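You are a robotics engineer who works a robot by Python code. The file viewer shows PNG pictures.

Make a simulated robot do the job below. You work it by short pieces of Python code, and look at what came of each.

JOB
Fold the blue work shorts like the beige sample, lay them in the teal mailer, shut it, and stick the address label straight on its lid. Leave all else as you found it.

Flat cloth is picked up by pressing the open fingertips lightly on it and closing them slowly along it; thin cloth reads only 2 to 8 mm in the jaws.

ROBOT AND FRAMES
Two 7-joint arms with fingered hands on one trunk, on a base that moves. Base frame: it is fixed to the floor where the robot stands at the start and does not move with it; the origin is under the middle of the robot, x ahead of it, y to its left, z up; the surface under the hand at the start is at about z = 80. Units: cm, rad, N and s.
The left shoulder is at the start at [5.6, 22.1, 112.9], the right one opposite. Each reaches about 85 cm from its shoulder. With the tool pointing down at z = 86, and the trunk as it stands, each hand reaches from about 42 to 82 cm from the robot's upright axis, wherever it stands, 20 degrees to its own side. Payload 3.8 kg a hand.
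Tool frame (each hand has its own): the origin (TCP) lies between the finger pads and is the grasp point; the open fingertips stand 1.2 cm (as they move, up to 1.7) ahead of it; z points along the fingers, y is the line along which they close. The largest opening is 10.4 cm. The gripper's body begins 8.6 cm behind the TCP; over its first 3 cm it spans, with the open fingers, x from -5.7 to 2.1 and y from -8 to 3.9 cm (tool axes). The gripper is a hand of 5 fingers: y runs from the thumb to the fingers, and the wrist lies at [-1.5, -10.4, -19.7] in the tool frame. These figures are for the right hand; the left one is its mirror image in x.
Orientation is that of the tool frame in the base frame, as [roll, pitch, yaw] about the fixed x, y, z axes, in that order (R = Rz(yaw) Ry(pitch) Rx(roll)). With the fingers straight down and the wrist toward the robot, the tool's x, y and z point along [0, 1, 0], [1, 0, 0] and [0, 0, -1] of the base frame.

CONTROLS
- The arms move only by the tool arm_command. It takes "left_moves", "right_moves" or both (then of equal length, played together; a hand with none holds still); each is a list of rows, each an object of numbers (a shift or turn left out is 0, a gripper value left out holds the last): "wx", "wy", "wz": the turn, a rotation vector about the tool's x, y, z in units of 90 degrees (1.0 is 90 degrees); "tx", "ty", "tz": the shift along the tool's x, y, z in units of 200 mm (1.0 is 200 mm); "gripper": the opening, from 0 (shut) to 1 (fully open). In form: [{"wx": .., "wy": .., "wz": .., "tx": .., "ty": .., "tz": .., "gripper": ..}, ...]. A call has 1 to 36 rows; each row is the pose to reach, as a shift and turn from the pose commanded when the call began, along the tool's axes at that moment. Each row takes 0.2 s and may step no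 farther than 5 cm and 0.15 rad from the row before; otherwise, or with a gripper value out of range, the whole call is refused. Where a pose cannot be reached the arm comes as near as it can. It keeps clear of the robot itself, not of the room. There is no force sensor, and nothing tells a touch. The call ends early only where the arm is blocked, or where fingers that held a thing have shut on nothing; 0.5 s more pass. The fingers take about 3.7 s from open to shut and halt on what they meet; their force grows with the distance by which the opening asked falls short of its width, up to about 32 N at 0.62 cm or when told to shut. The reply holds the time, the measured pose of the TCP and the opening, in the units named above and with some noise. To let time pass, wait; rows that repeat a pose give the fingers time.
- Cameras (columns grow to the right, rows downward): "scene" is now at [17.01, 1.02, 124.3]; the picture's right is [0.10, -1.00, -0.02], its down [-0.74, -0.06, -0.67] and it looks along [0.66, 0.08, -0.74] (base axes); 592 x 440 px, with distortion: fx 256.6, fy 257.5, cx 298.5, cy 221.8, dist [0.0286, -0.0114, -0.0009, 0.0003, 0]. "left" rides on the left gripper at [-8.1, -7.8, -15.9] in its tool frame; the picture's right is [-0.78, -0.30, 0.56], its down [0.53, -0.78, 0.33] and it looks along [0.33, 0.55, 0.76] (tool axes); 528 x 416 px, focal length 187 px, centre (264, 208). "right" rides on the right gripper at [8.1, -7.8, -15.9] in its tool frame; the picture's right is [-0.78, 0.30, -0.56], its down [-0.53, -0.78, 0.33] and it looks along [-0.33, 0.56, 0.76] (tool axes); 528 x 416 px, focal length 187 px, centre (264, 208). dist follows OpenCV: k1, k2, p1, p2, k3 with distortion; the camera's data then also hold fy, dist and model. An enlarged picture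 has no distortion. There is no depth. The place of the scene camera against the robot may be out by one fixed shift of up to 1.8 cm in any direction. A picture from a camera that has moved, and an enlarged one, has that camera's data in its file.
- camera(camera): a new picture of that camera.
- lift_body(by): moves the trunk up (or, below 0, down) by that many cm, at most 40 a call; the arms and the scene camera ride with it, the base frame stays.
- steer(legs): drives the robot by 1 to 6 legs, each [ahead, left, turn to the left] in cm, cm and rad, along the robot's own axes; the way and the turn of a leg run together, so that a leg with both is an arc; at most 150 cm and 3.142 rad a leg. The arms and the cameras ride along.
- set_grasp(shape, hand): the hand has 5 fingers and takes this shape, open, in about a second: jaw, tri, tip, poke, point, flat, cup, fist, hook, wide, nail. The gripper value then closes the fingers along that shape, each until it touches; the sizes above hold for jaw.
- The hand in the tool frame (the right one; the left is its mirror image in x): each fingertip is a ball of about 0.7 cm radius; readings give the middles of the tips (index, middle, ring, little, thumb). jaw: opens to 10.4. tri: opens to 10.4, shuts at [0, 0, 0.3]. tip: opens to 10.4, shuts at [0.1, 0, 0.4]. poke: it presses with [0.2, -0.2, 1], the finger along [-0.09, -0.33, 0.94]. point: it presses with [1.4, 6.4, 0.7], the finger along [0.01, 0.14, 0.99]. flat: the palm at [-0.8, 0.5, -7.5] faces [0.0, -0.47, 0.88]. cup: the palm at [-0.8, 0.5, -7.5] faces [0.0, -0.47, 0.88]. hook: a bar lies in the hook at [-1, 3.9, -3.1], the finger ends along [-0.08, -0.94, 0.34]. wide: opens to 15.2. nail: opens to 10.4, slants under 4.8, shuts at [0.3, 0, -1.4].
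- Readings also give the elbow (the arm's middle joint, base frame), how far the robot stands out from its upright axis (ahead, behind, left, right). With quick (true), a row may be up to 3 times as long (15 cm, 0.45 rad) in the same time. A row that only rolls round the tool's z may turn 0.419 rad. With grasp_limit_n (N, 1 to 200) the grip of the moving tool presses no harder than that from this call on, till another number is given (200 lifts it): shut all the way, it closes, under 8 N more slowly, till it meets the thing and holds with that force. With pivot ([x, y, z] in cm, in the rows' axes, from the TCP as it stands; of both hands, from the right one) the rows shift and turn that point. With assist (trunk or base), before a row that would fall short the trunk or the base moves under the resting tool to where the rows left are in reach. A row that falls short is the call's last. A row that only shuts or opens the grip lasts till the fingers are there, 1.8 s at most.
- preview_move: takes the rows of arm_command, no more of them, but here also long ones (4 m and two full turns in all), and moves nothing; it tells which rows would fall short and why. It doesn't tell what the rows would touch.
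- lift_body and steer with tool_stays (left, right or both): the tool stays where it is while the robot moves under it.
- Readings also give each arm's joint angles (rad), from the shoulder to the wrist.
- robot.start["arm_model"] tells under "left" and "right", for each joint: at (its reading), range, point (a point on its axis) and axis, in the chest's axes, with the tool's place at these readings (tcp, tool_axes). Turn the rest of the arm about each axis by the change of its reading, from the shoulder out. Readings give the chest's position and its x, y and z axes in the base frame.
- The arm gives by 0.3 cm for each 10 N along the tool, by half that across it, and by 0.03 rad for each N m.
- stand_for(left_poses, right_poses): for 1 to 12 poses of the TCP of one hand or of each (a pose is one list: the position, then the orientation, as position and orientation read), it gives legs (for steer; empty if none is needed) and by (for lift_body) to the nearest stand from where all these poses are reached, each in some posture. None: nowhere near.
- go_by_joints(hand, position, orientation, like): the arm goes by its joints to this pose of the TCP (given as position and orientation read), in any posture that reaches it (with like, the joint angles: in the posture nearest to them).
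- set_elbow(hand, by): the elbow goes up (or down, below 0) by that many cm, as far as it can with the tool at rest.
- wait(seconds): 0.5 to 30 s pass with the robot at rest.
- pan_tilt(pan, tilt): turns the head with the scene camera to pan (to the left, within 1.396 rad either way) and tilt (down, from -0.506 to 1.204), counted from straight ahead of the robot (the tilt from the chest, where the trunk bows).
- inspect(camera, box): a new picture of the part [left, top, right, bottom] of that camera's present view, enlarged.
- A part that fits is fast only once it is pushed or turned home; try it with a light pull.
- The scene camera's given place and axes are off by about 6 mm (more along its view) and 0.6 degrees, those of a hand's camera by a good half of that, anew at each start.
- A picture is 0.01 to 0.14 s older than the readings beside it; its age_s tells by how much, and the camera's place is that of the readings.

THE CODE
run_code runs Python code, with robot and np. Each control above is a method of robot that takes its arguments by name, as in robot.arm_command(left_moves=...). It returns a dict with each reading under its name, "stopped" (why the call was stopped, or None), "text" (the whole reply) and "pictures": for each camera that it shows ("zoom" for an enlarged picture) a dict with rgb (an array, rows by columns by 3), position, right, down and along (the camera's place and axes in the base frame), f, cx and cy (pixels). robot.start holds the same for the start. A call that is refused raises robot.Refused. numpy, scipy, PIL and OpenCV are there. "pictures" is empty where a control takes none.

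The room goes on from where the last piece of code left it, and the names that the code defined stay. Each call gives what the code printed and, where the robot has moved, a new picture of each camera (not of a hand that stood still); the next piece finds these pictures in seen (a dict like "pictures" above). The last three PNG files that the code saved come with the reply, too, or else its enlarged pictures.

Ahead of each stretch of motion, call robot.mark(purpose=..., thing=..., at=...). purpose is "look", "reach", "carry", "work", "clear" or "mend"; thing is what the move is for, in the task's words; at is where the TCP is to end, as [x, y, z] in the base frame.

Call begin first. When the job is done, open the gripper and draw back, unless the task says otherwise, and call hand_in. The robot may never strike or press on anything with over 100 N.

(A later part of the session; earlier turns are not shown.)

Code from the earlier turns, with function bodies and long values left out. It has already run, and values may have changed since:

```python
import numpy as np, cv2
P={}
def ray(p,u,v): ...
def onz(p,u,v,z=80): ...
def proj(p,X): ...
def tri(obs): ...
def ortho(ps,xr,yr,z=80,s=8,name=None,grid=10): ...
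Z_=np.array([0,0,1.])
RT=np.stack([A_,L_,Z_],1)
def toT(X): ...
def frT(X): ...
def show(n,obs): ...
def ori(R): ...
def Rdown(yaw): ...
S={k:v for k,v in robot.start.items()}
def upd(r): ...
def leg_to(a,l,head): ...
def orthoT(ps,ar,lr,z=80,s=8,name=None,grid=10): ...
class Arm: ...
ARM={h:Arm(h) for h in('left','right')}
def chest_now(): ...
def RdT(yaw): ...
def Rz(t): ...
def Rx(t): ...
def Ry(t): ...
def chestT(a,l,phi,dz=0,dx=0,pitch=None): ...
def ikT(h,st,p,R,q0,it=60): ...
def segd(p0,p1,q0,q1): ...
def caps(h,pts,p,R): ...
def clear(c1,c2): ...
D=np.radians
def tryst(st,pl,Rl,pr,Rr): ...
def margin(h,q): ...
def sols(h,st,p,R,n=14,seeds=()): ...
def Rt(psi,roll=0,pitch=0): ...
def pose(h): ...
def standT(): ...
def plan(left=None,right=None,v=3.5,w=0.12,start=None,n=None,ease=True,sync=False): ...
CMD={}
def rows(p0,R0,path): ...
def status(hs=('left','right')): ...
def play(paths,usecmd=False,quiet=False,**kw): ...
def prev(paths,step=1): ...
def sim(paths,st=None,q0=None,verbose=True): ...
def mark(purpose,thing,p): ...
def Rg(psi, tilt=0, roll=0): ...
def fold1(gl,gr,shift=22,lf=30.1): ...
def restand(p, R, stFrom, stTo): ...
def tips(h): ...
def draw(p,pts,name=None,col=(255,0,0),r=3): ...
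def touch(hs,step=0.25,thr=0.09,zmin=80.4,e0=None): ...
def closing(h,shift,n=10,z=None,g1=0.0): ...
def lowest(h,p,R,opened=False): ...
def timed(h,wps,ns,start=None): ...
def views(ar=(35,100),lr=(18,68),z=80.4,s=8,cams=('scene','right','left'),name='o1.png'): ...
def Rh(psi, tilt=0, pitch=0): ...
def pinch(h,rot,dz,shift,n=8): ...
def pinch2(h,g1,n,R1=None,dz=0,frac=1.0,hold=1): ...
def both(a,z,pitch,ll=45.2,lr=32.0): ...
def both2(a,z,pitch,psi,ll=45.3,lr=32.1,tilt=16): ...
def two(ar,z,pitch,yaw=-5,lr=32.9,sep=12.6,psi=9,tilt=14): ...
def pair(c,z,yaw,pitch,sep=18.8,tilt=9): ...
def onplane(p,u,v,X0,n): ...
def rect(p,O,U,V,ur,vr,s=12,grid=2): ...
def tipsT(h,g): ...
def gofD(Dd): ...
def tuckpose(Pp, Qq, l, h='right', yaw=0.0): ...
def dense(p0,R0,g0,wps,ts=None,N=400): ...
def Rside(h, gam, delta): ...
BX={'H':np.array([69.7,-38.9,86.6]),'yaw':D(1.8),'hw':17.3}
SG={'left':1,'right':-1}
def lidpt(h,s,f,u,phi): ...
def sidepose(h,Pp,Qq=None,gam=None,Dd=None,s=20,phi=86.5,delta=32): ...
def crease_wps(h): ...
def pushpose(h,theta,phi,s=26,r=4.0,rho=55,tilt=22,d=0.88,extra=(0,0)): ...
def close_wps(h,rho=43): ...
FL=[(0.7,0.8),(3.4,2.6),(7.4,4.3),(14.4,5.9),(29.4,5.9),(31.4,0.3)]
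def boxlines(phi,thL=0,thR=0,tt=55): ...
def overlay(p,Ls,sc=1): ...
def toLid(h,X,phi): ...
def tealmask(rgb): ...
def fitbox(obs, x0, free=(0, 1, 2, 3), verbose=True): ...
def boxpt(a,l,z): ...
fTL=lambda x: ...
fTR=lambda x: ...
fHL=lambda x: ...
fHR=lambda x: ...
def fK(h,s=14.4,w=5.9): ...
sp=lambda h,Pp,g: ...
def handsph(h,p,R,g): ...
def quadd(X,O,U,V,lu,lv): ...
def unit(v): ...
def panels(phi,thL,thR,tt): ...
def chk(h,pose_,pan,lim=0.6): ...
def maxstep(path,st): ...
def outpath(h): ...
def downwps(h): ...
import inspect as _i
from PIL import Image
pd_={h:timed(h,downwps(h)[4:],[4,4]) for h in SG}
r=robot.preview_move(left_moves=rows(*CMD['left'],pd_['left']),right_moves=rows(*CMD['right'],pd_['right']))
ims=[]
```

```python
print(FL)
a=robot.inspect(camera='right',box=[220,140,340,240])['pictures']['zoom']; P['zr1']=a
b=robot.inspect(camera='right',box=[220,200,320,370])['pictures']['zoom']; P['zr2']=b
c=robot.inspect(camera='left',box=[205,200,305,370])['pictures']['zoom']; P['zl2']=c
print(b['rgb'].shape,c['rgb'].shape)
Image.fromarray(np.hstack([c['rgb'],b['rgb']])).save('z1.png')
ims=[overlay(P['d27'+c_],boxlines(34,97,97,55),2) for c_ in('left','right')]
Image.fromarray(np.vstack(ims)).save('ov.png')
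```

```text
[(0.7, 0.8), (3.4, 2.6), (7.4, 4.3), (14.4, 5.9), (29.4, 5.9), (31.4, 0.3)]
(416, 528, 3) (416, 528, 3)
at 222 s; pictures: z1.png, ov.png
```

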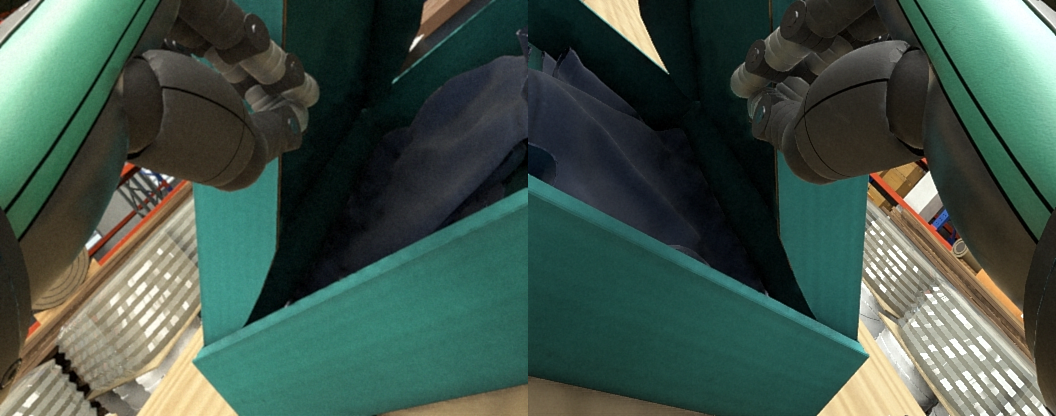

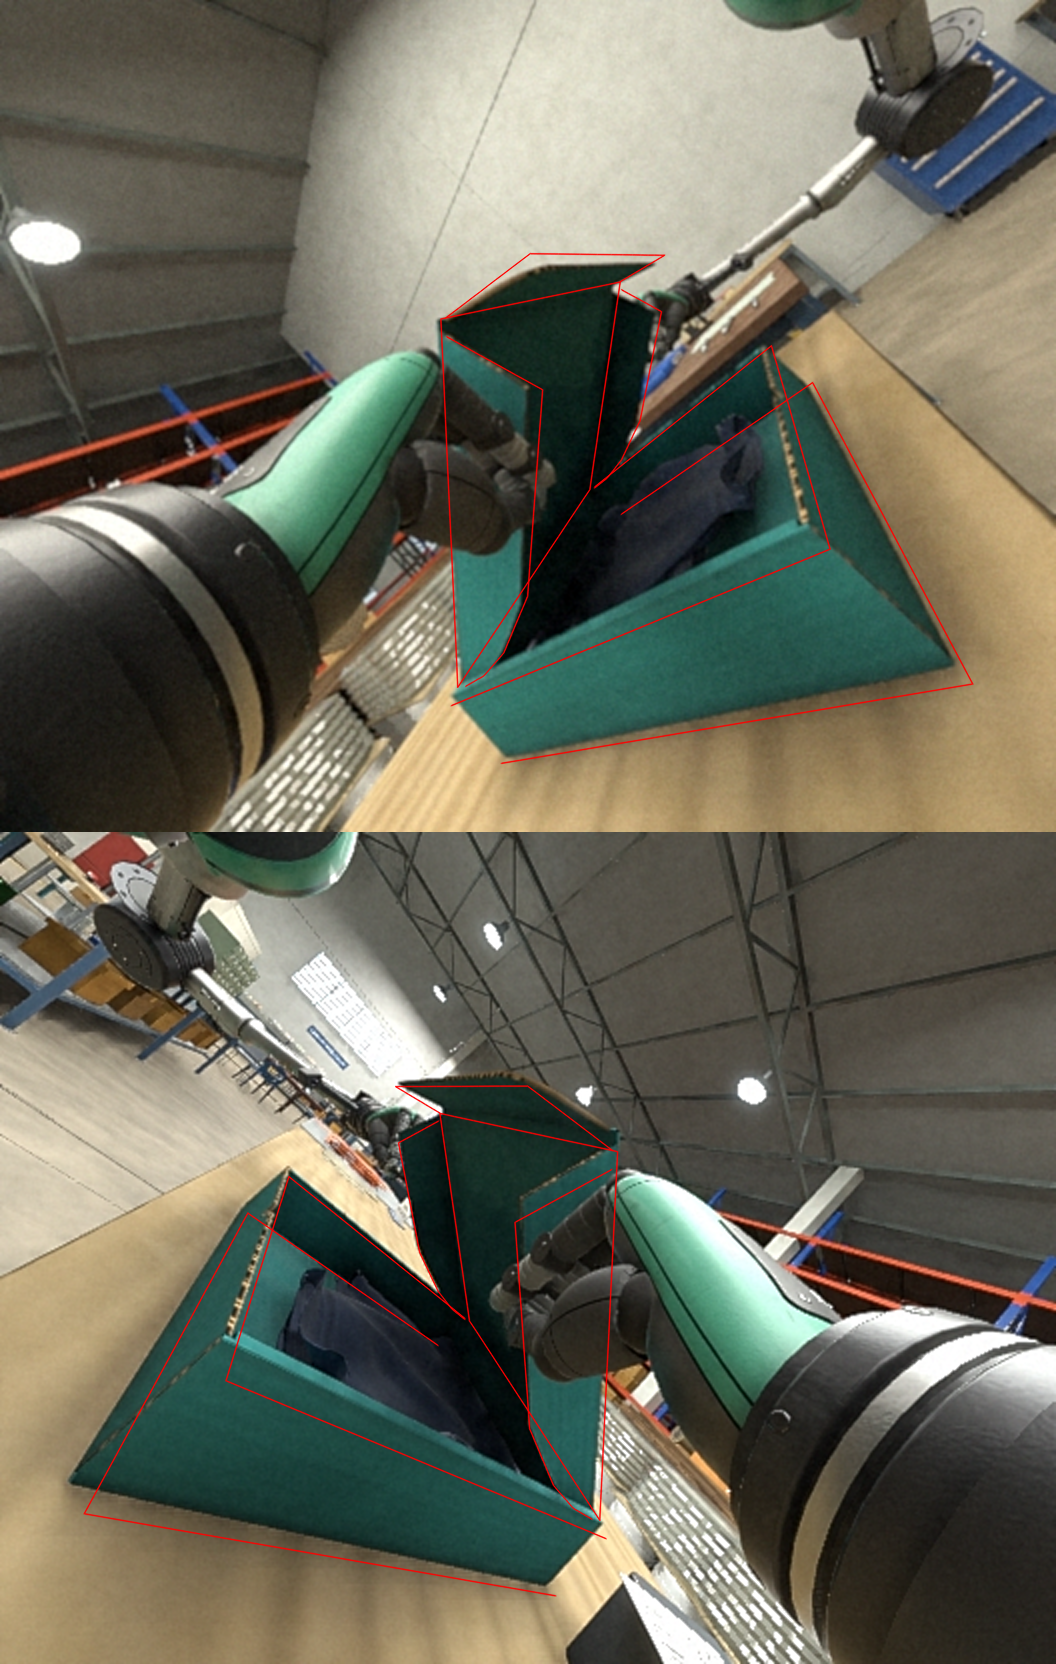

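```python
def zoom(cam,box): return robot.inspect(camera=cam,box=box)['pictures']['zoom']
def bright(im,g=0.55): return (255*(im/255.)**g).astype(np.uint8)
zl=zoom('left',[215,295,295,358]); zr=zoom('right',[235,295,315,358])
zl2=zoom('left',[270,185,350,248]); zr2=zoom('right',[180,190,260,253])
P.update(zl=zl,zr=zr,zl2=zl2,zr2=zr2)
im=np.vstack([np.hstack([bright(zl['rgb']),bright(zr['rgb'])]),np.hstack([bright(zl2['rgb'],0.45),bright(zr2['rgb'],0.45)])])
Image.fromarray(im).resize((1584,1248),Image.LANCZOS).save('z1.png')
for k in('zl','zr'): print(toT(P[k]['position']))
```

```text
[30.42 -9.34 95.72]
[ 34.29 -75.27  95.9 ]
at 222 s; pictures: z1.png
```

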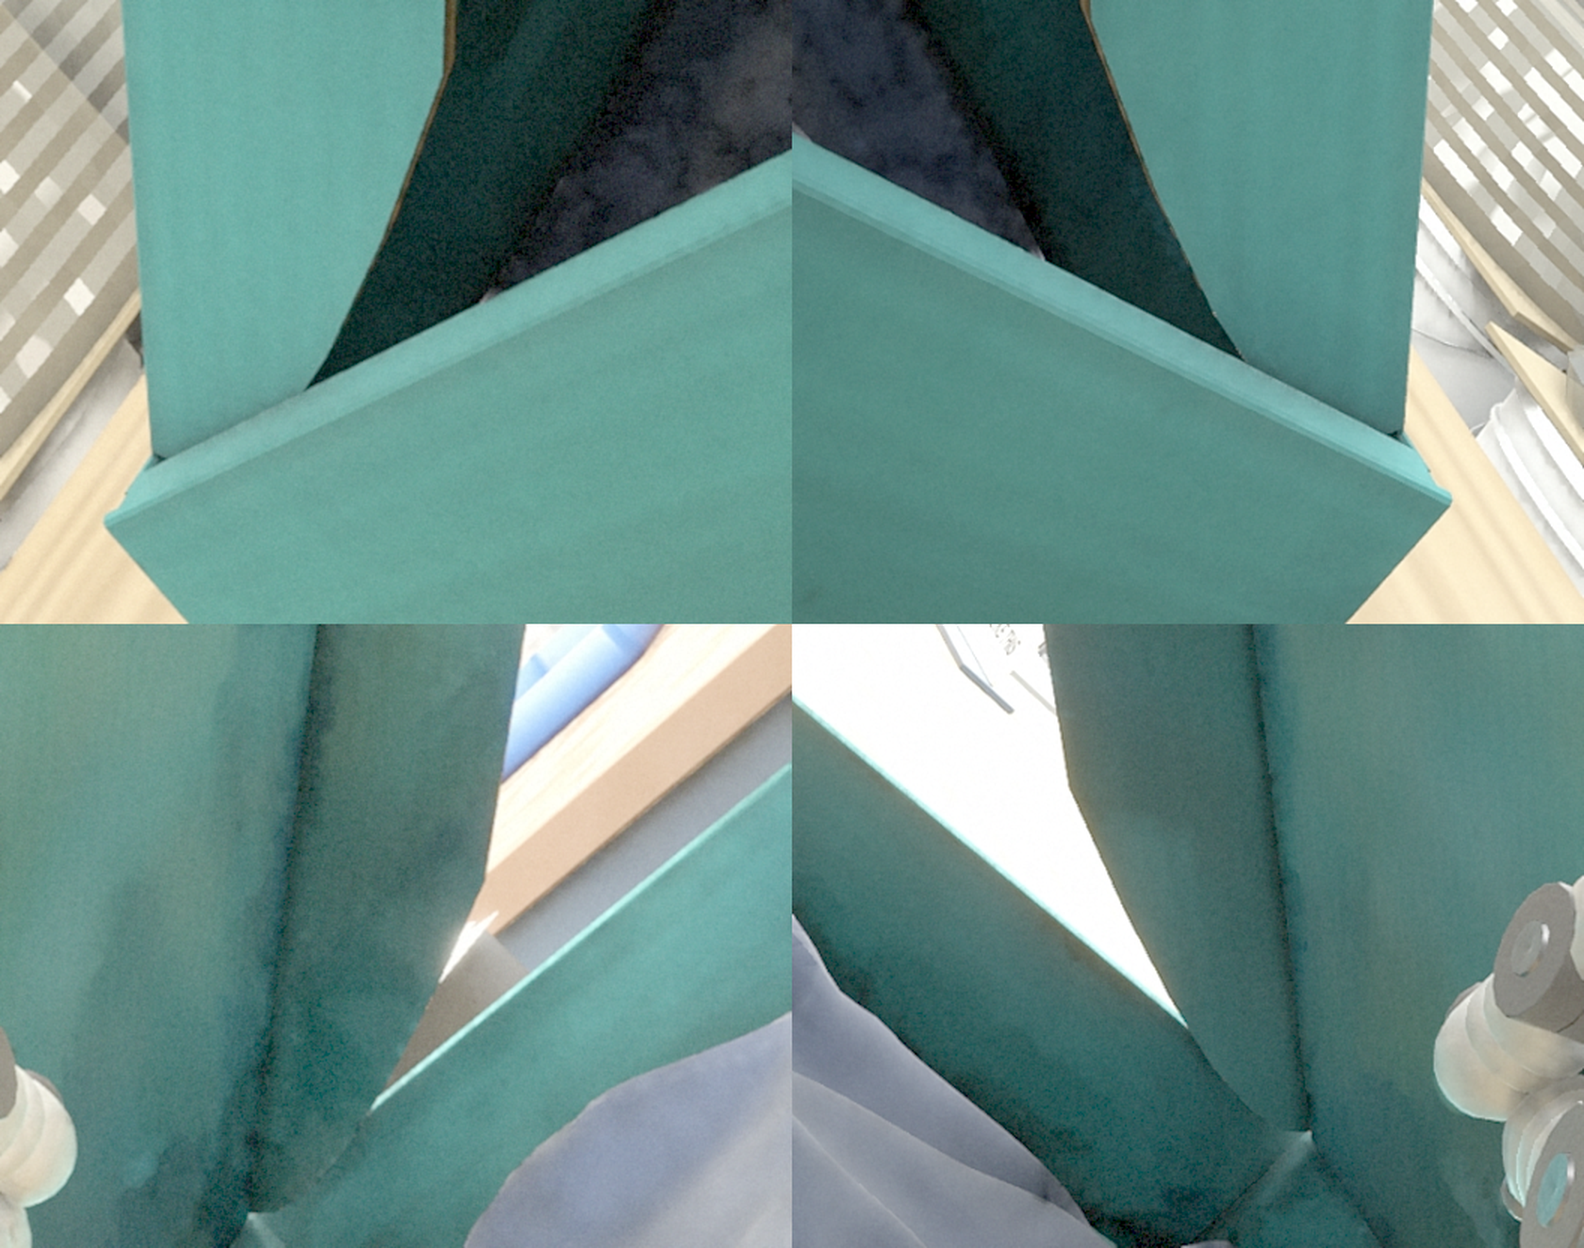

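```python
def onplaneT(p,u,v,O,n):
    o,d=ray(p,u,v); o=np.asarray(o)@RT; d=np.asarray(d)@RT
    return o+d*((O-o)@n)/(d@n)
def toBox(X): return Rz(BX['yaw']).T@(X-BX['H'])
Lv=Rz(BX['yaw'])@[0,1,0]
for nm,p,h,off,pts in(('zr2',zr2,'left',(792,624),[(1045,626),(1070,788),(1187,1027),(1230,1085),(1265,1125),(1310,1133),(1255,626),(800,705)]),
                      ('zl2',zl2,'right',(0,624),[(525,626),(485,880),(375,1107),(335,1165),(290,1210),(250,1215),(318,626),(788,768)]),
                      ('zl',zl,'left',(0,0),[(445,2),(443,80),(385,240),(305,388),(157,455),(125,2),(788,150)]),
                      ('zr',zr,'right',(792,0),[(1083,10),(1170,220),(1245,360),(1400,432),(1433,2),(800,135)])):
    print(nm)
    for u,v in pts:
        X=onplaneT(p,(u-off[0])/1.5,(v-off[1])/1.5,boxpt(0,SG[h]*17.4,0),Lv)
        print('  ',(u,v),np.round(toBox(X),2),np.round(toLid(h,X,34.5),2))
print(S['left_fingertips'],S['right_fingertips'])
for h in SG: print({k:np.round(toLid(h,pose(h)[0]+pose(h)[1]@v,34.5),2).tolist() for k,v in tipsT(h,0).items()})
```

```text
zr2
   (1045, 626) [-19.75  17.4    6.38] [19.9   0.    5.93]
   (1070, 788) [-15.83  17.4    3.53] [15.04 -0.    6.06]
   (1187, 1027) [-7.47 17.4   0.39] [ 6.38 -0.    3.91]
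   (1230, 1085) [-4.84 17.4  -0.16] [3.89 0.   2.87]
   (1265, 1125) [-2.79 17.4  -0.46] [ 2.04 -0.    1.96]
   (1310, 1133) [-1.3  17.4   0.25] [1.22 0.   0.53]
   (1255, 626) [-15.5   17.4   10.52] [18.73 -0.    0.11]
   (800, 705) [-22.71  17.4    0.52] [19.01  0.   12.44]
zl2
   (525, 626) [-20.77 -17.4    7.48] [21.35  0.    5.6 ]
   (485, 880) [-14.6  -17.4    3.02] [13.74  0.    5.78]
   (375, 1107) [ -6.54 -17.4   -0.07] [5.35 0.   3.76]
   (335, 1165) [ -3.94 -17.4   -0.71] [2.85 0.   2.81]
   (290, 1210) [ -1.44 -17.4   -0.95] [0.65 0.   1.6 ]
   (250, 1215) [ -0.14 -17.4   -0.27] [-0.04  0.    0.3 ]
   (318, 626) [-16.66 -17.4   11.56] [20.27  0.   -0.09]
   (788, 768) [-22.8 -17.4   0.1] [18.85 -0.   12.83]
zl
   (445, 2) [-16.02  17.4    3.95] [15.44 -0.    5.82]
   (443, 80) [-14.83  17.4    3.1 ] [13.98 -0.    5.84]
   (385, 240) [-11.18  17.4    1.58] [10.1  -0.    5.03]
   (305, 388) [-6.65 17.4   0.12] [ 5.55 -0.    3.67]
   (157, 455) [-1.3  17.4   0.17] [ 1.17 -0.    0.59]
   (125, 2) [-10.29  17.4    6.6 ] [12.22  0.    0.39]
   (788, 150) [-18.96  17.4    0.22] [15.75 -0.   10.56]
zr
   (1083, 10) [-16.45 -17.4    3.68] [15.64 -0.    6.29]
   (1170, 220) [-11.69 -17.4    1.84] [10.68 -0.    5.11]
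   (1245, 360) [ -7.54 -17.4    0.5 ] [6.5  0.   3.86]
   (1400, 432) [ -2.11 -17.4    0.57] [2.06 0.   0.73]
   (1433, 2) [-10.49 -17.4    6.62] [12.39 -0.    0.49]
   (800, 135) [-18.78 -17.4    0.56] [15.79  0.   10.18]
[[-0.74, 0.12, 0.33], [1.05, 0.12, 0.33], [2.7, 0.38, 0.04], [4.28, 0.6, -1.19], [0.19, -0.81, 0.06]] [[0.8, 0.38, 0.5], [-1.17, 0.3, 0.32], [-2.71, 0.4, 0.0], [-4.23, 0.65, -1.2], [-0.18, -0.36, 0.03]]
{'index': [25.37, 0.32, 6.81], 'middle': [24.26, 0.81, 5.62], 'ring': [23.41, 1.52, 4.3], 'thumb': [24.36, 1.45, 7.36]}
{'index': [25.35, 0.29, 6.85], 'middle': [24.25, 0.77, 5.65], 'ring': [23.4, 1.48, 4.32], 'thumb': [24.34, 1.42, 7.39]}
at 222 s; pictures: none, as the robot has not moved
```

```python
Lv=Rz(BX['yaw'])@np.array([0,1,0.])
pp={h:timed(h,[(CMD[h][0]+SG[h]*1.5*Lv,CMD[h][1],0.0)],[4]) for h in SG}
mark('clear','teal mailer side flaps',pp['right'][-1][0])
play(pp,usecmd=True)
ims=[]
for c in('left','right'):
    p=robot.camera(camera=c)['pictures'][c]; P['e'+c]=p
    ims.append(overlay(p,boxlines(34.5,85,85,55),2))
Image.fromarray(np.vstack(ims)).save('ov.png')
```

```text
left [ 44.26 -21.54  95.02] w=0.0 err=[ 0.   -0.03 -0.02] rot=[-0.003 -0.002  0.001] q [-0.15, 0.878, 0.201, 2.047, 2.443, -0.991, -1.635]
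right [ 46.61 -61.62  95.01] w=0.0 err=[ 0.04 -0.02 -0.03] rot=[-0.002 -0.002  0.001] q [0.075, 0.878, 0.126, 1.803, 2.461, -1.246, -1.625]
at 223 s; pictures: scene, right, left, ov.png
```

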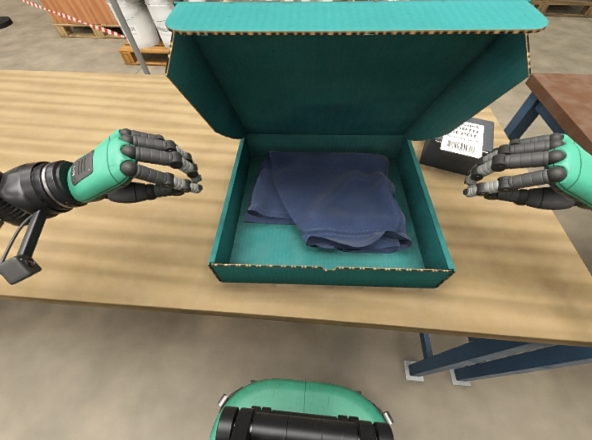

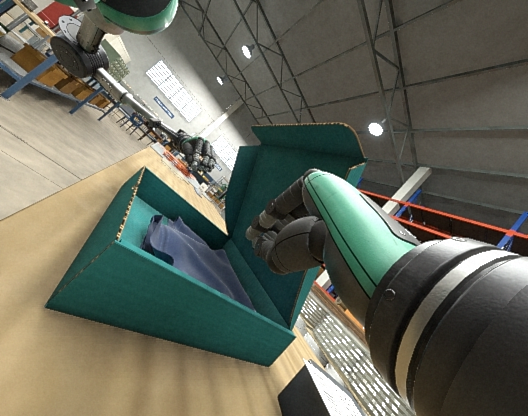

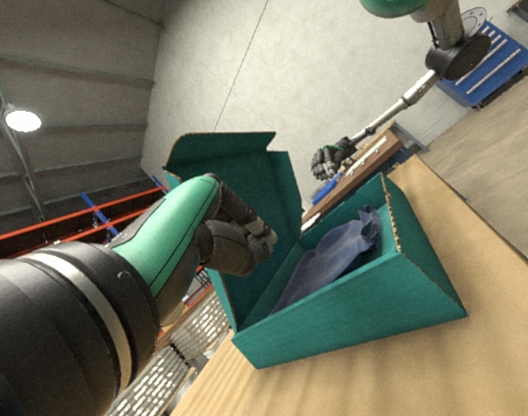

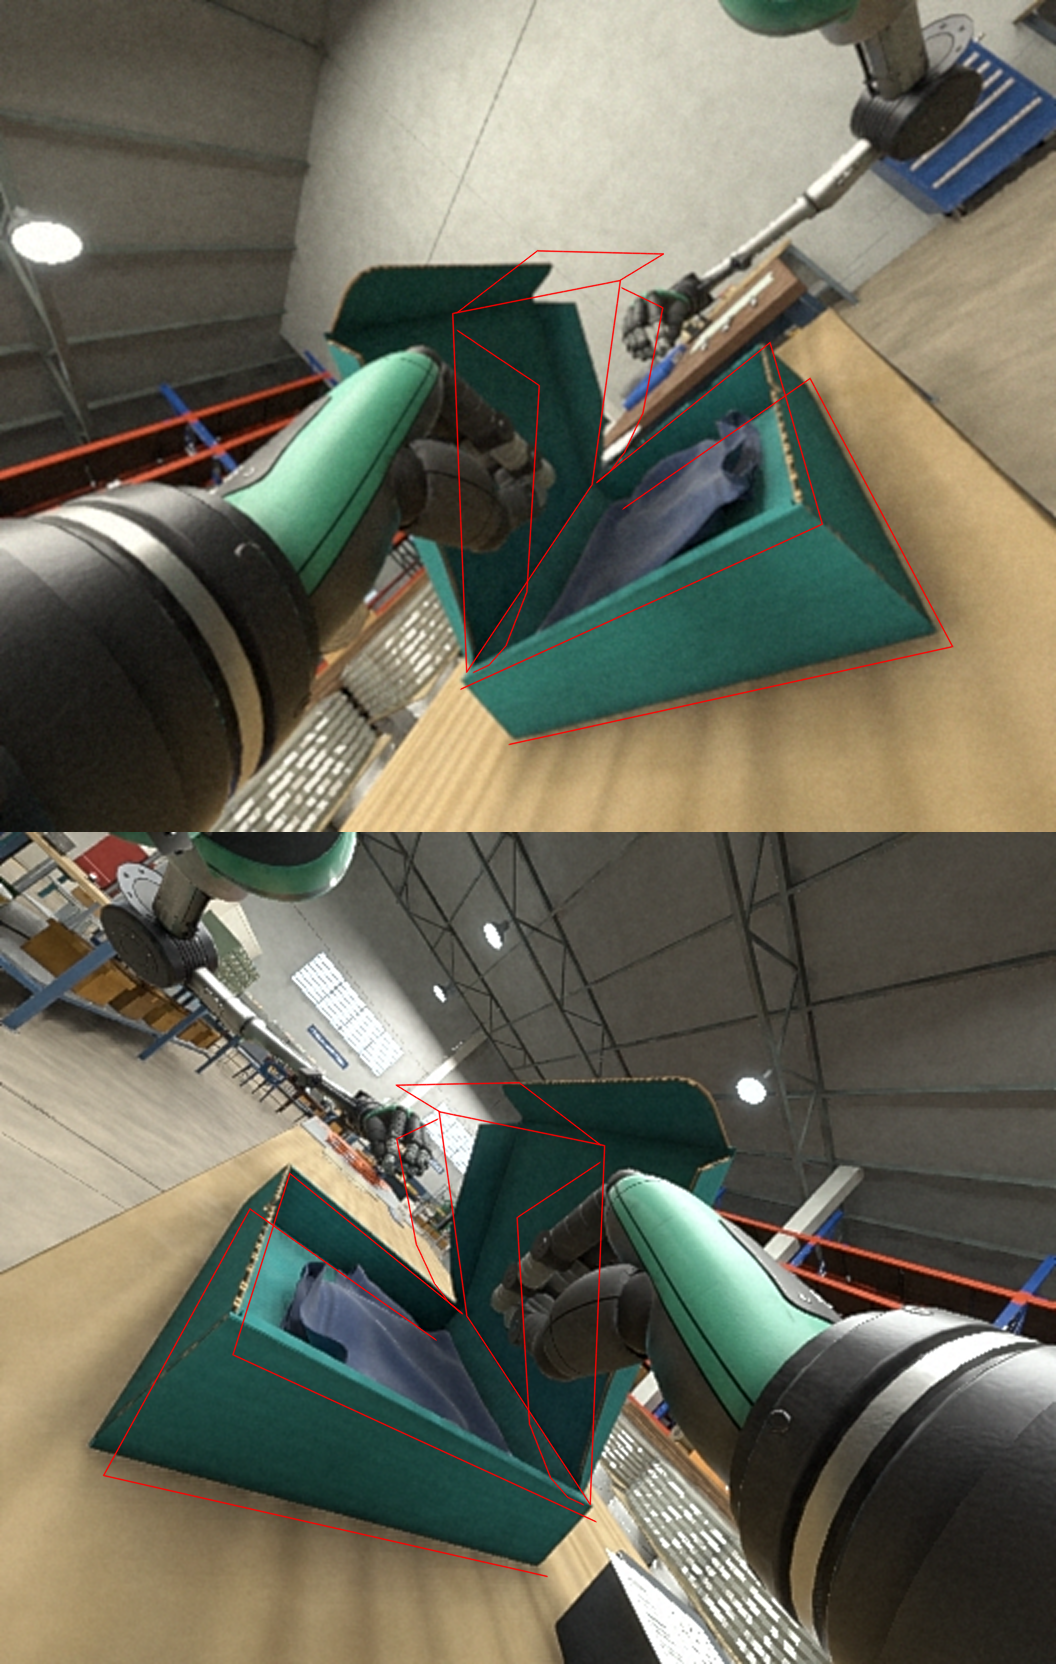

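```python
Z={}
Z['s1']=zoom('scene',[150,0,330,134]); Z['s2']=zoom('scene',[390,0,570,134]); Z['s3']=zoom('scene',[190,215,310,304]); Z['s4']=zoom('scene',[360,215,480,304])
Image.fromarray(np.vstack([np.hstack([bright(Z['s1']['rgb'],.7),bright(Z['s2']['rgb'],.7)]),np.hstack([bright(Z['s3']['rgb'],.7),bright(Z['s4']['rgb'],.7)])])).save('z1.png')
Z['l1']=zoom('left',[350,160,490,330]); Z['l2']=zoom('left',[140,110,320,252]); Z['l3']=zoom('left',[200,290,310,377])
Z['r1']=zoom('right',[30,155,170,320]); Z['r2']=zoom('right',[210,105,390,247]); Z['r3']=zoom('right',[220,290,330,377])
Image.fromarray(np.vstack([np.hstack([bright(Z[c+k]['rgb'],.7) for k in'123']) for c in'lr'])).save('z2.png')
print(Z['s1']['rgb'].shape)
```

```text
(444, 592, 3)
at 223 s; pictures: z1.png, z2.png
```

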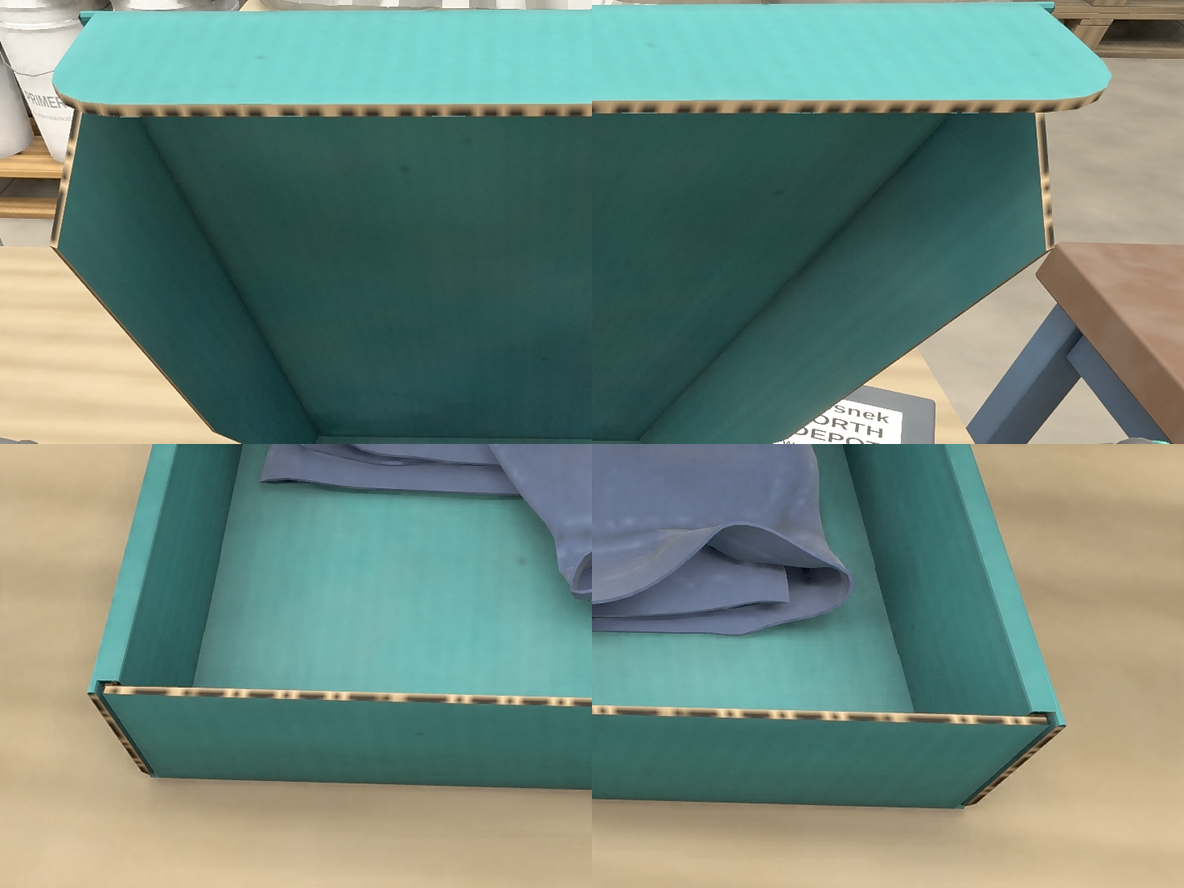

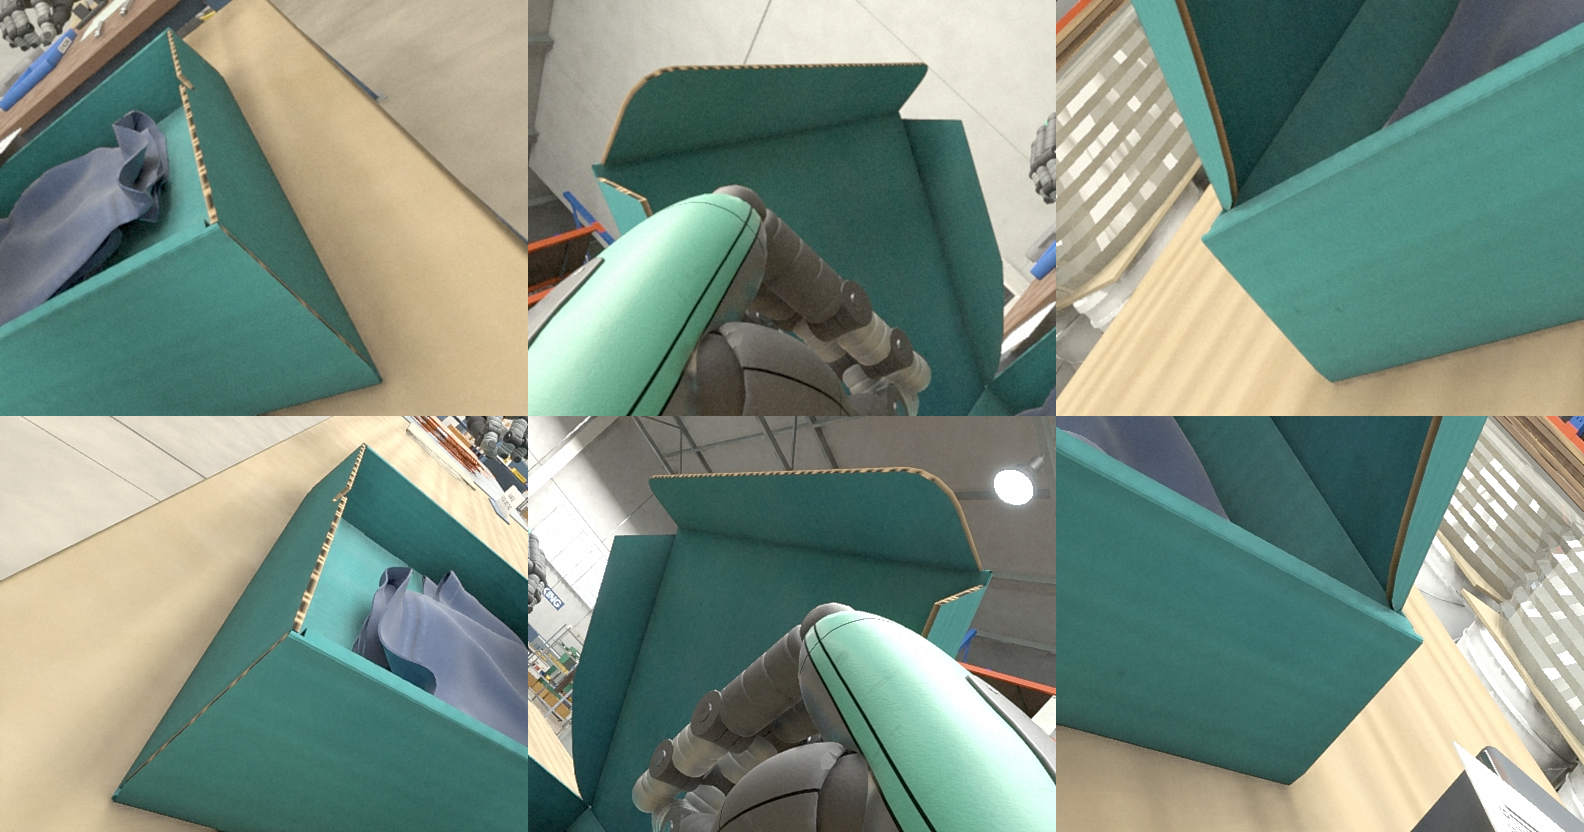

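```python
O={}
def o(k,u,v):
    off={'s1':(0,0),'s2':(592,0),'s3':(0,444),'s4':(592,444),'l1':(0,0),'l2':(528,0),'l3':(1056,0),'r1':(0,416),'r2':(528,416),'r3':(1056,416)}[k]
    return (Z[k],u-off[0],v-off[1])
O['FLtop']=[o('s3',88,693),o('l1',218,225),o('r1',363,444)]
O['FRtop']=[o('s4',1066,727),o('l1',170,29),o('r1',290,632)]
O['FLbot']=[o('s3',149,776),o('l1',381,383)]
O['FRbot']=[o('s4',968,808),o('r1',112,800)]
O['notch']=[o('l1',190,88),o('r1',335,499)]
O['lidL']=[o('s1',80,14),o('l2',593,165),o('r2',677,530)]
O['lidR']=[o('s2',1054,4),o('l2',899,113),o('r2',992,571)]
O['flapL']=[o('s1',53,247),o('l2',643,198),o('r2',615,536)]
O['flapR']=[o('s2',1052,249),o('l2',962,121),o('r2',938,604)]
X_={}
for k,v in O.items():
    X,e=tri(v); X_[k]=toT(X); print(k,np.round(toT(X),2),np.round(toBox(toT(X)),2),e)
for k,c in(('BLbot',o('l3',1334,381)),('BRbot',o('r3',1293,785)),('FLbot',o('l1',381,383)),('FRbot',o('r1',112,800))):
    X=onplaneT(*c,np.array([0,0,80.1]),Z_); print(k,np.round(X,2),np.round(toBox(X),2))
for k,c in(('BLtop',o('l3',1203,238)),('BRtop',o('r3',1422,640)),('FLtop',o('l1',218,225)),('FRtop',o('r1',290,632))):
    X=onplaneT(*c,np.array([0,0,86.7]),Z_); print(k,np.round(X,2),np.round(toBox(X),2))
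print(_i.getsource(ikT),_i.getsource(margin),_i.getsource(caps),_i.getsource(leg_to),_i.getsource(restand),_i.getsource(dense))
print(S.keys())
```

```text
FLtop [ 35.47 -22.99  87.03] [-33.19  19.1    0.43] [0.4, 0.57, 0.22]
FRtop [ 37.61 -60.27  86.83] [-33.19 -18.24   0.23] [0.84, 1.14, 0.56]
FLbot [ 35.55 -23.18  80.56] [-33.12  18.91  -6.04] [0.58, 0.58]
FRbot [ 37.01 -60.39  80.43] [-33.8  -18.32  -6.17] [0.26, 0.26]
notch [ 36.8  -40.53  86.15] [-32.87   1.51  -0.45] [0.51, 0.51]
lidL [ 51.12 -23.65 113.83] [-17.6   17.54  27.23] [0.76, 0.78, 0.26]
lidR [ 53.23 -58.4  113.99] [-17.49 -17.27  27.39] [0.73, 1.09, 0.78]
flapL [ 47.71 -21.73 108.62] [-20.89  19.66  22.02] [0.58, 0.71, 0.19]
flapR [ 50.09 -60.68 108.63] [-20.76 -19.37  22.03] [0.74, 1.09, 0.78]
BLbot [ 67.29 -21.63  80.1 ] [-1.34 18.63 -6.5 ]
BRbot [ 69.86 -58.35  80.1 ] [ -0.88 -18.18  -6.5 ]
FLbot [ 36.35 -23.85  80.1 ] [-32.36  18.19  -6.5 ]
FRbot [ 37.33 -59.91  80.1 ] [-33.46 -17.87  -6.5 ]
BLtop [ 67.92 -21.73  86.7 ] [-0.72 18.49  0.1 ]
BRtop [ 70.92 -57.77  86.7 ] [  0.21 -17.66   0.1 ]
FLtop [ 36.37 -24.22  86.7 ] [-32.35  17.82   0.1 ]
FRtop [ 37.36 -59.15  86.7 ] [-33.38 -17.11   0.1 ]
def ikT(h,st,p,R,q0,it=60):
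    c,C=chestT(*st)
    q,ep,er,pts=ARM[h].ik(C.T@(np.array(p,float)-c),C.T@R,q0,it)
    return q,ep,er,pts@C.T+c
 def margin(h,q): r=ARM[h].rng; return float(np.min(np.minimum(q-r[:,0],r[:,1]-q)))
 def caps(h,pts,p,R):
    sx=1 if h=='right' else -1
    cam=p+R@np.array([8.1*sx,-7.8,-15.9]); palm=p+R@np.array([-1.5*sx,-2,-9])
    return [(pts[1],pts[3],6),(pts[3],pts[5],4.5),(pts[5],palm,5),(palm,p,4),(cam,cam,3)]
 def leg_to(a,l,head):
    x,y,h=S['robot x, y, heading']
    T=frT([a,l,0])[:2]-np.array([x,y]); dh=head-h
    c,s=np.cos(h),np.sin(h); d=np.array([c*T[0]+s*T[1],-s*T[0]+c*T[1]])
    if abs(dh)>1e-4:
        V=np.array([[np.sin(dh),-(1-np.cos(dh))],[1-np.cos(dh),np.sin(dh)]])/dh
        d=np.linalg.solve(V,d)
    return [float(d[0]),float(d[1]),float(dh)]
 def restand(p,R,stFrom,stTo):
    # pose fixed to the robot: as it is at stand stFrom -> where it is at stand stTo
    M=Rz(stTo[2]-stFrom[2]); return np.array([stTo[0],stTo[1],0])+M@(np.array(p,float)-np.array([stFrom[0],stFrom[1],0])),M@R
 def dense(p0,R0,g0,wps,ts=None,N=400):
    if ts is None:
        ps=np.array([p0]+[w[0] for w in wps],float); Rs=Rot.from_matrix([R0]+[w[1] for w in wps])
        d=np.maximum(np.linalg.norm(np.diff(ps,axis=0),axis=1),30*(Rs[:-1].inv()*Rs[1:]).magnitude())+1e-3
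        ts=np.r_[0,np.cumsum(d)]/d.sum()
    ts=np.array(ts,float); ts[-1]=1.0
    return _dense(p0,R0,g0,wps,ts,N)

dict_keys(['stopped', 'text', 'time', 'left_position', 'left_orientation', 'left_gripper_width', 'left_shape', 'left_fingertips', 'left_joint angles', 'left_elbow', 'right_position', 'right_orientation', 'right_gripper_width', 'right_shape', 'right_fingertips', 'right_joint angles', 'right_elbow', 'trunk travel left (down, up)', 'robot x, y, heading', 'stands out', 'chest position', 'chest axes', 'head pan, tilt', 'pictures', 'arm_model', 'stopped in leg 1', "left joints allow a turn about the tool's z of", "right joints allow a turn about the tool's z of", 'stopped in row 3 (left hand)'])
at 223 s; pictures: none, as the robot has not moved
```

```python
print(ARM['left'].rng.round(2).tolist(), S['trunk travel left (down, up)'], S['stands out'], S['chest position'])
def lidaxes(phi):
    O=lidpt('right',0,0,0,phi); return unit(lidpt('right',1,0,0,phi)-O),unit(lidpt('right',0,1,0,phi)-O),Rz(BX['yaw'])@np.array([0,1,0.])
def cornerR(inw,n,along,rho,tau):
    # inw: inward direction in the lid's plane, n: the lid's inner normal, along: the way along the edge that the fingers lean
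    z0=np.cos(D(rho))*n+np.sin(D(rho))*inw; y=np.cos(D(rho))*inw-np.sin(D(rho))*n
    z=np.cos(D(tau))*z0+np.sin(D(tau))*along
    return np.stack([np.cross(y,z),y,z],1)
def sideR(h,pe,rho,tau):
    e,n,Lv=lidaxes(pe); return cornerR(-SG[h]*Lv,n,-e,rho,tau)
TT={h:tipsT(h,0.4) for h in SG}
def sidepose(h,phi,R,theta=97,s=26,gap=0,out=0,g=0.4):
    T=TT[h]; e,n,Lv=lidaxes(phi)
    df=min(((R@(T['thumb']-T[k]))@n) for k in('index','middle'))
    df=(R@T['thumb'])@n-max((R@T[k])@n for k in('index','middle','ring'))
    f=df-0.8-gap; t=D(theta); u=(0.88+f*np.cos(t))/np.sin(t)+out
    return (lidpt(h,s,f,u,phi)-R@T['thumb'],R,g)
def info(h,ps,phi):
    return {k:np.round(toLid(h,ps[0]+ps[1]@v,phi),1).tolist() for k,v in TT[h].items() if k in('index','thumb')}
st0=standT(); print(st0)
q00={h:np.array(S[h+'_joint angles']) for h in SG}
for a0 in(2.8,-5):
  st=(a0,st0[1],st0[2])
  for phi,pe,rho,tau in((57,57,55,30),(57,45,55,30),(57,45,55,45),(57,35,55,30),(35,35,55,25),(35,28,55,25),(15,15,55,20),(15,15,55,35),(15,15,25,20)):
    s=f'{a0} {phi} {pe} {rho} {tau}'
    for h in SG:
        ps=sidepose(h,phi,sideR(h,pe,rho,tau)); q,ep,er,pts=ikT(h,st,ps[0],ps[1],q00[h],150)
        s+=f' | {ep:.2f} m{margin(h,q):.2f} {np.round(q,1).tolist()}'
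    print(s,info(h,ps,phi))
```

```text
[[-1.15, 2.97], [-0.4, 2.57], [-2.57, 2.57], [0.03, 2.51], [-2.86, 2.86], [-2.01, 2.01], [-3.0, 3.0]] [-21.0, 24.7] [48.0, 38.0, 52.0, 52.0] [18.64, -35.3, 113.62]
(np.float64(2.7924141630717614), np.float64(-39.588126037258654), 0.0030000000000000027)
2.8 57 57 55 30 | 0.00 m0.65 [1.0, 1.1, -0.6, 1.8, 2.2, -0.9, -0.2] | 0.00 m0.61 [1.1, 1.0, -0.6, 1.6, 2.3, -1.2, -0.3] {'index': [26.5, -3.1, -0.8], 'thumb': [26.0, 0.4, 3.6]}
2.8 57 45 55 30 | 0.01 m0.61 [0.9, 1.2, -0.6, 1.9, 2.3, -0.8, -0.4] | 0.00 m0.57 [1.0, 1.0, -0.5, 1.6, 2.3, -1.1, -0.5] {'index': [27.4, -3.1, -0.8], 'thumb': [26.0, 0.5, 3.4]}
2.8 57 45 55 45 | 0.00 m0.45 [0.9, 1.2, -0.4, 2.1, 1.9, -0.7, -0.2] | 0.00 m0.66 [0.9, 1.2, -0.5, 1.9, 2.1, -0.9, -0.5] {'index': [27.2, -3.2, -0.8], 'thumb': [26.0, 0.5, 3.4]}
2.8 57 35 55 30 | 0.00 m0.55 [0.9, 1.2, -0.5, 1.9, 2.3, -0.7, -0.6] | 0.00 m0.54 [0.9, 1.1, -0.4, 1.7, 2.3, -1.0, -0.7] {'index': [28.1, -3.1, -0.8], 'thumb': [26.0, 0.5, 3.1]}
2.8 35 35 55 25 | 0.00 m0.36 [0.2, 1.3, -0.1, 2.1, 2.5, -0.7, -0.9] | 0.00 m0.41 [0.4, 1.1, -0.2, 1.9, 2.5, -1.0, -0.9] {'index': [26.5, -3.1, -0.8], 'thumb': [26.0, 0.4, 3.6]}
2.8 35 28 55 25 | 0.00 m0.38 [0.1, 1.2, -0.0, 2.1, 2.5, -0.7, -1.0] | 0.00 m0.40 [0.3, 1.1, -0.1, 1.9, 2.5, -1.0, -1.0] {'index': [27.0, -3.1, -0.8], 'thumb': [26.0, 0.4, 3.5]}
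2.8 15 15 55 20 | 0.01 m0.43 [-0.1, 0.9, 0.0, 2.1, 2.4, -0.8, -1.4] | 0.01 m0.43 [0.1, 0.9, 0.0, 1.9, 2.4, -1.1, -1.4] {'index': [26.5, -3.0, -0.8], 'thumb': [26.0, 0.4, 3.6]}
2.8 15 15 55 35 | 0.00 m0.25 [-0.3, 0.9, 0.2, 2.3, 2.3, -0.6, -1.5] | 0.00 m0.46 [-0.2, 0.9, 0.2, 2.1, 2.4, -0.9, -1.5] {'index': [26.4, -3.2, -0.8], 'thumb': [26.0, 0.4, 3.6]}
2.8 15 15 25 20 | 0.00 m0.35 [0.4, 1.2, -0.3, 2.2, 2.0, -0.9, -0.9] | 0.00 m0.54 [0.5, 1.2, -0.3, 2.0, 2.1, -1.1, -1.1] {'index': [26.5, -4.5, -0.8], 'thumb': [26.0, 0.7, 1.3]}
-5 57 57 55 30 | 0.00 m0.71 [1.2, 0.9, -0.7, 1.4, 2.2, -1.1, -0.3] | 0.01 m0.69 [1.3, 0.7, -0.7, 1.1, 2.2, -1.3, -0.5] {'index': [26.5, -3.1, -0.8], 'thumb': [26.0, 0.4, 3.6]}
-5 57 45 55 30 | 0.00 m0.69 [1.2, 0.9, -0.7, 1.5, 2.2, -1.0, -0.5] | 0.00 m0.67 [1.2, 0.8, -0.6, 1.2, 2.2, -1.2, -0.6] {'index': [27.4, -3.1, -0.8], 'thumb': [26.0, 0.5, 3.4]}
-5 57 45 55 45 | 0.00 m0.77 [1.2, 1.0, -0.8, 1.7, 1.9, -0.8, -0.3] | 0.00 m0.83 [1.2, 0.9, -0.6, 1.5, 2.0, -1.0, -0.6] {'index': [27.2, -3.2, -0.8], 'thumb': [26.0, 0.5, 3.4]}
-5 57 35 55 30 | 0.00 m0.66 [1.1, 0.9, -0.6, 1.6, 2.2, -0.9, -0.6] | 0.01 m0.65 [1.2, 0.8, -0.6, 1.3, 2.2, -1.2, -0.8] {'index': [28.1, -3.1, -0.8], 'thumb': [26.0, 0.5, 3.1]}
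-5 35 35 55 25 | 0.00 m0.51 [0.7, 1.1, -0.5, 1.8, 2.4, -0.8, -0.8] | 0.00 m0.52 [0.8, 0.9, -0.4, 1.5, 2.3, -1.1, -0.9] {'index': [26.5, -3.1, -0.8], 'thumb': [26.0, 0.4, 3.6]}
-5 35 28 55 25 | 0.00 m0.49 [0.6, 1.1, -0.4, 1.8, 2.4, -0.8, -1.0] | 0.00 m0.51 [0.7, 0.9, -0.4, 1.6, 2.4, -1.1, -1.0] {'index': [27.0, -3.1, -0.8], 'thumb': [26.0, 0.4, 3.5]}
-5 15 15 55 20 | 0.00 m0.45 [0.3, 0.9, -0.3, 1.8, 2.4, -0.9, -1.4] | 0.00 m0.46 [0.5, 0.8, -0.3, 1.6, 2.4, -1.2, -1.4] {'index': [26.5, -3.0, -0.8], 'thumb': [26.0, 0.4, 3.6]}
-5 15 15 55 35 | 0.00 m0.50 [0.1, 0.9, -0.1, 2.0, 2.3, -0.6, -1.5] | 0.00 m0.54 [0.2, 0.8, -0.1, 1.8, 2.3, -0.9, -1.5] {'index': [26.4, -3.2, -0.8], 'thumb': [26.0, 0.4, 3.6]}
-5 15 15 25 20 | 0.00 m0.65 [0.8, 1.0, -0.6, 1.9, 2.0, -1.0, -1.0] | 0.00 m0.73 [0.8, 0.9, -0.5, 1.6, 2.0, -1.3, -1.1] {'index': [26.5, -4.5, -0.8], 'thumb': [26.0, 0.7, 1.3]}
at 223 s; pictures: none, as the robot has not moved
```

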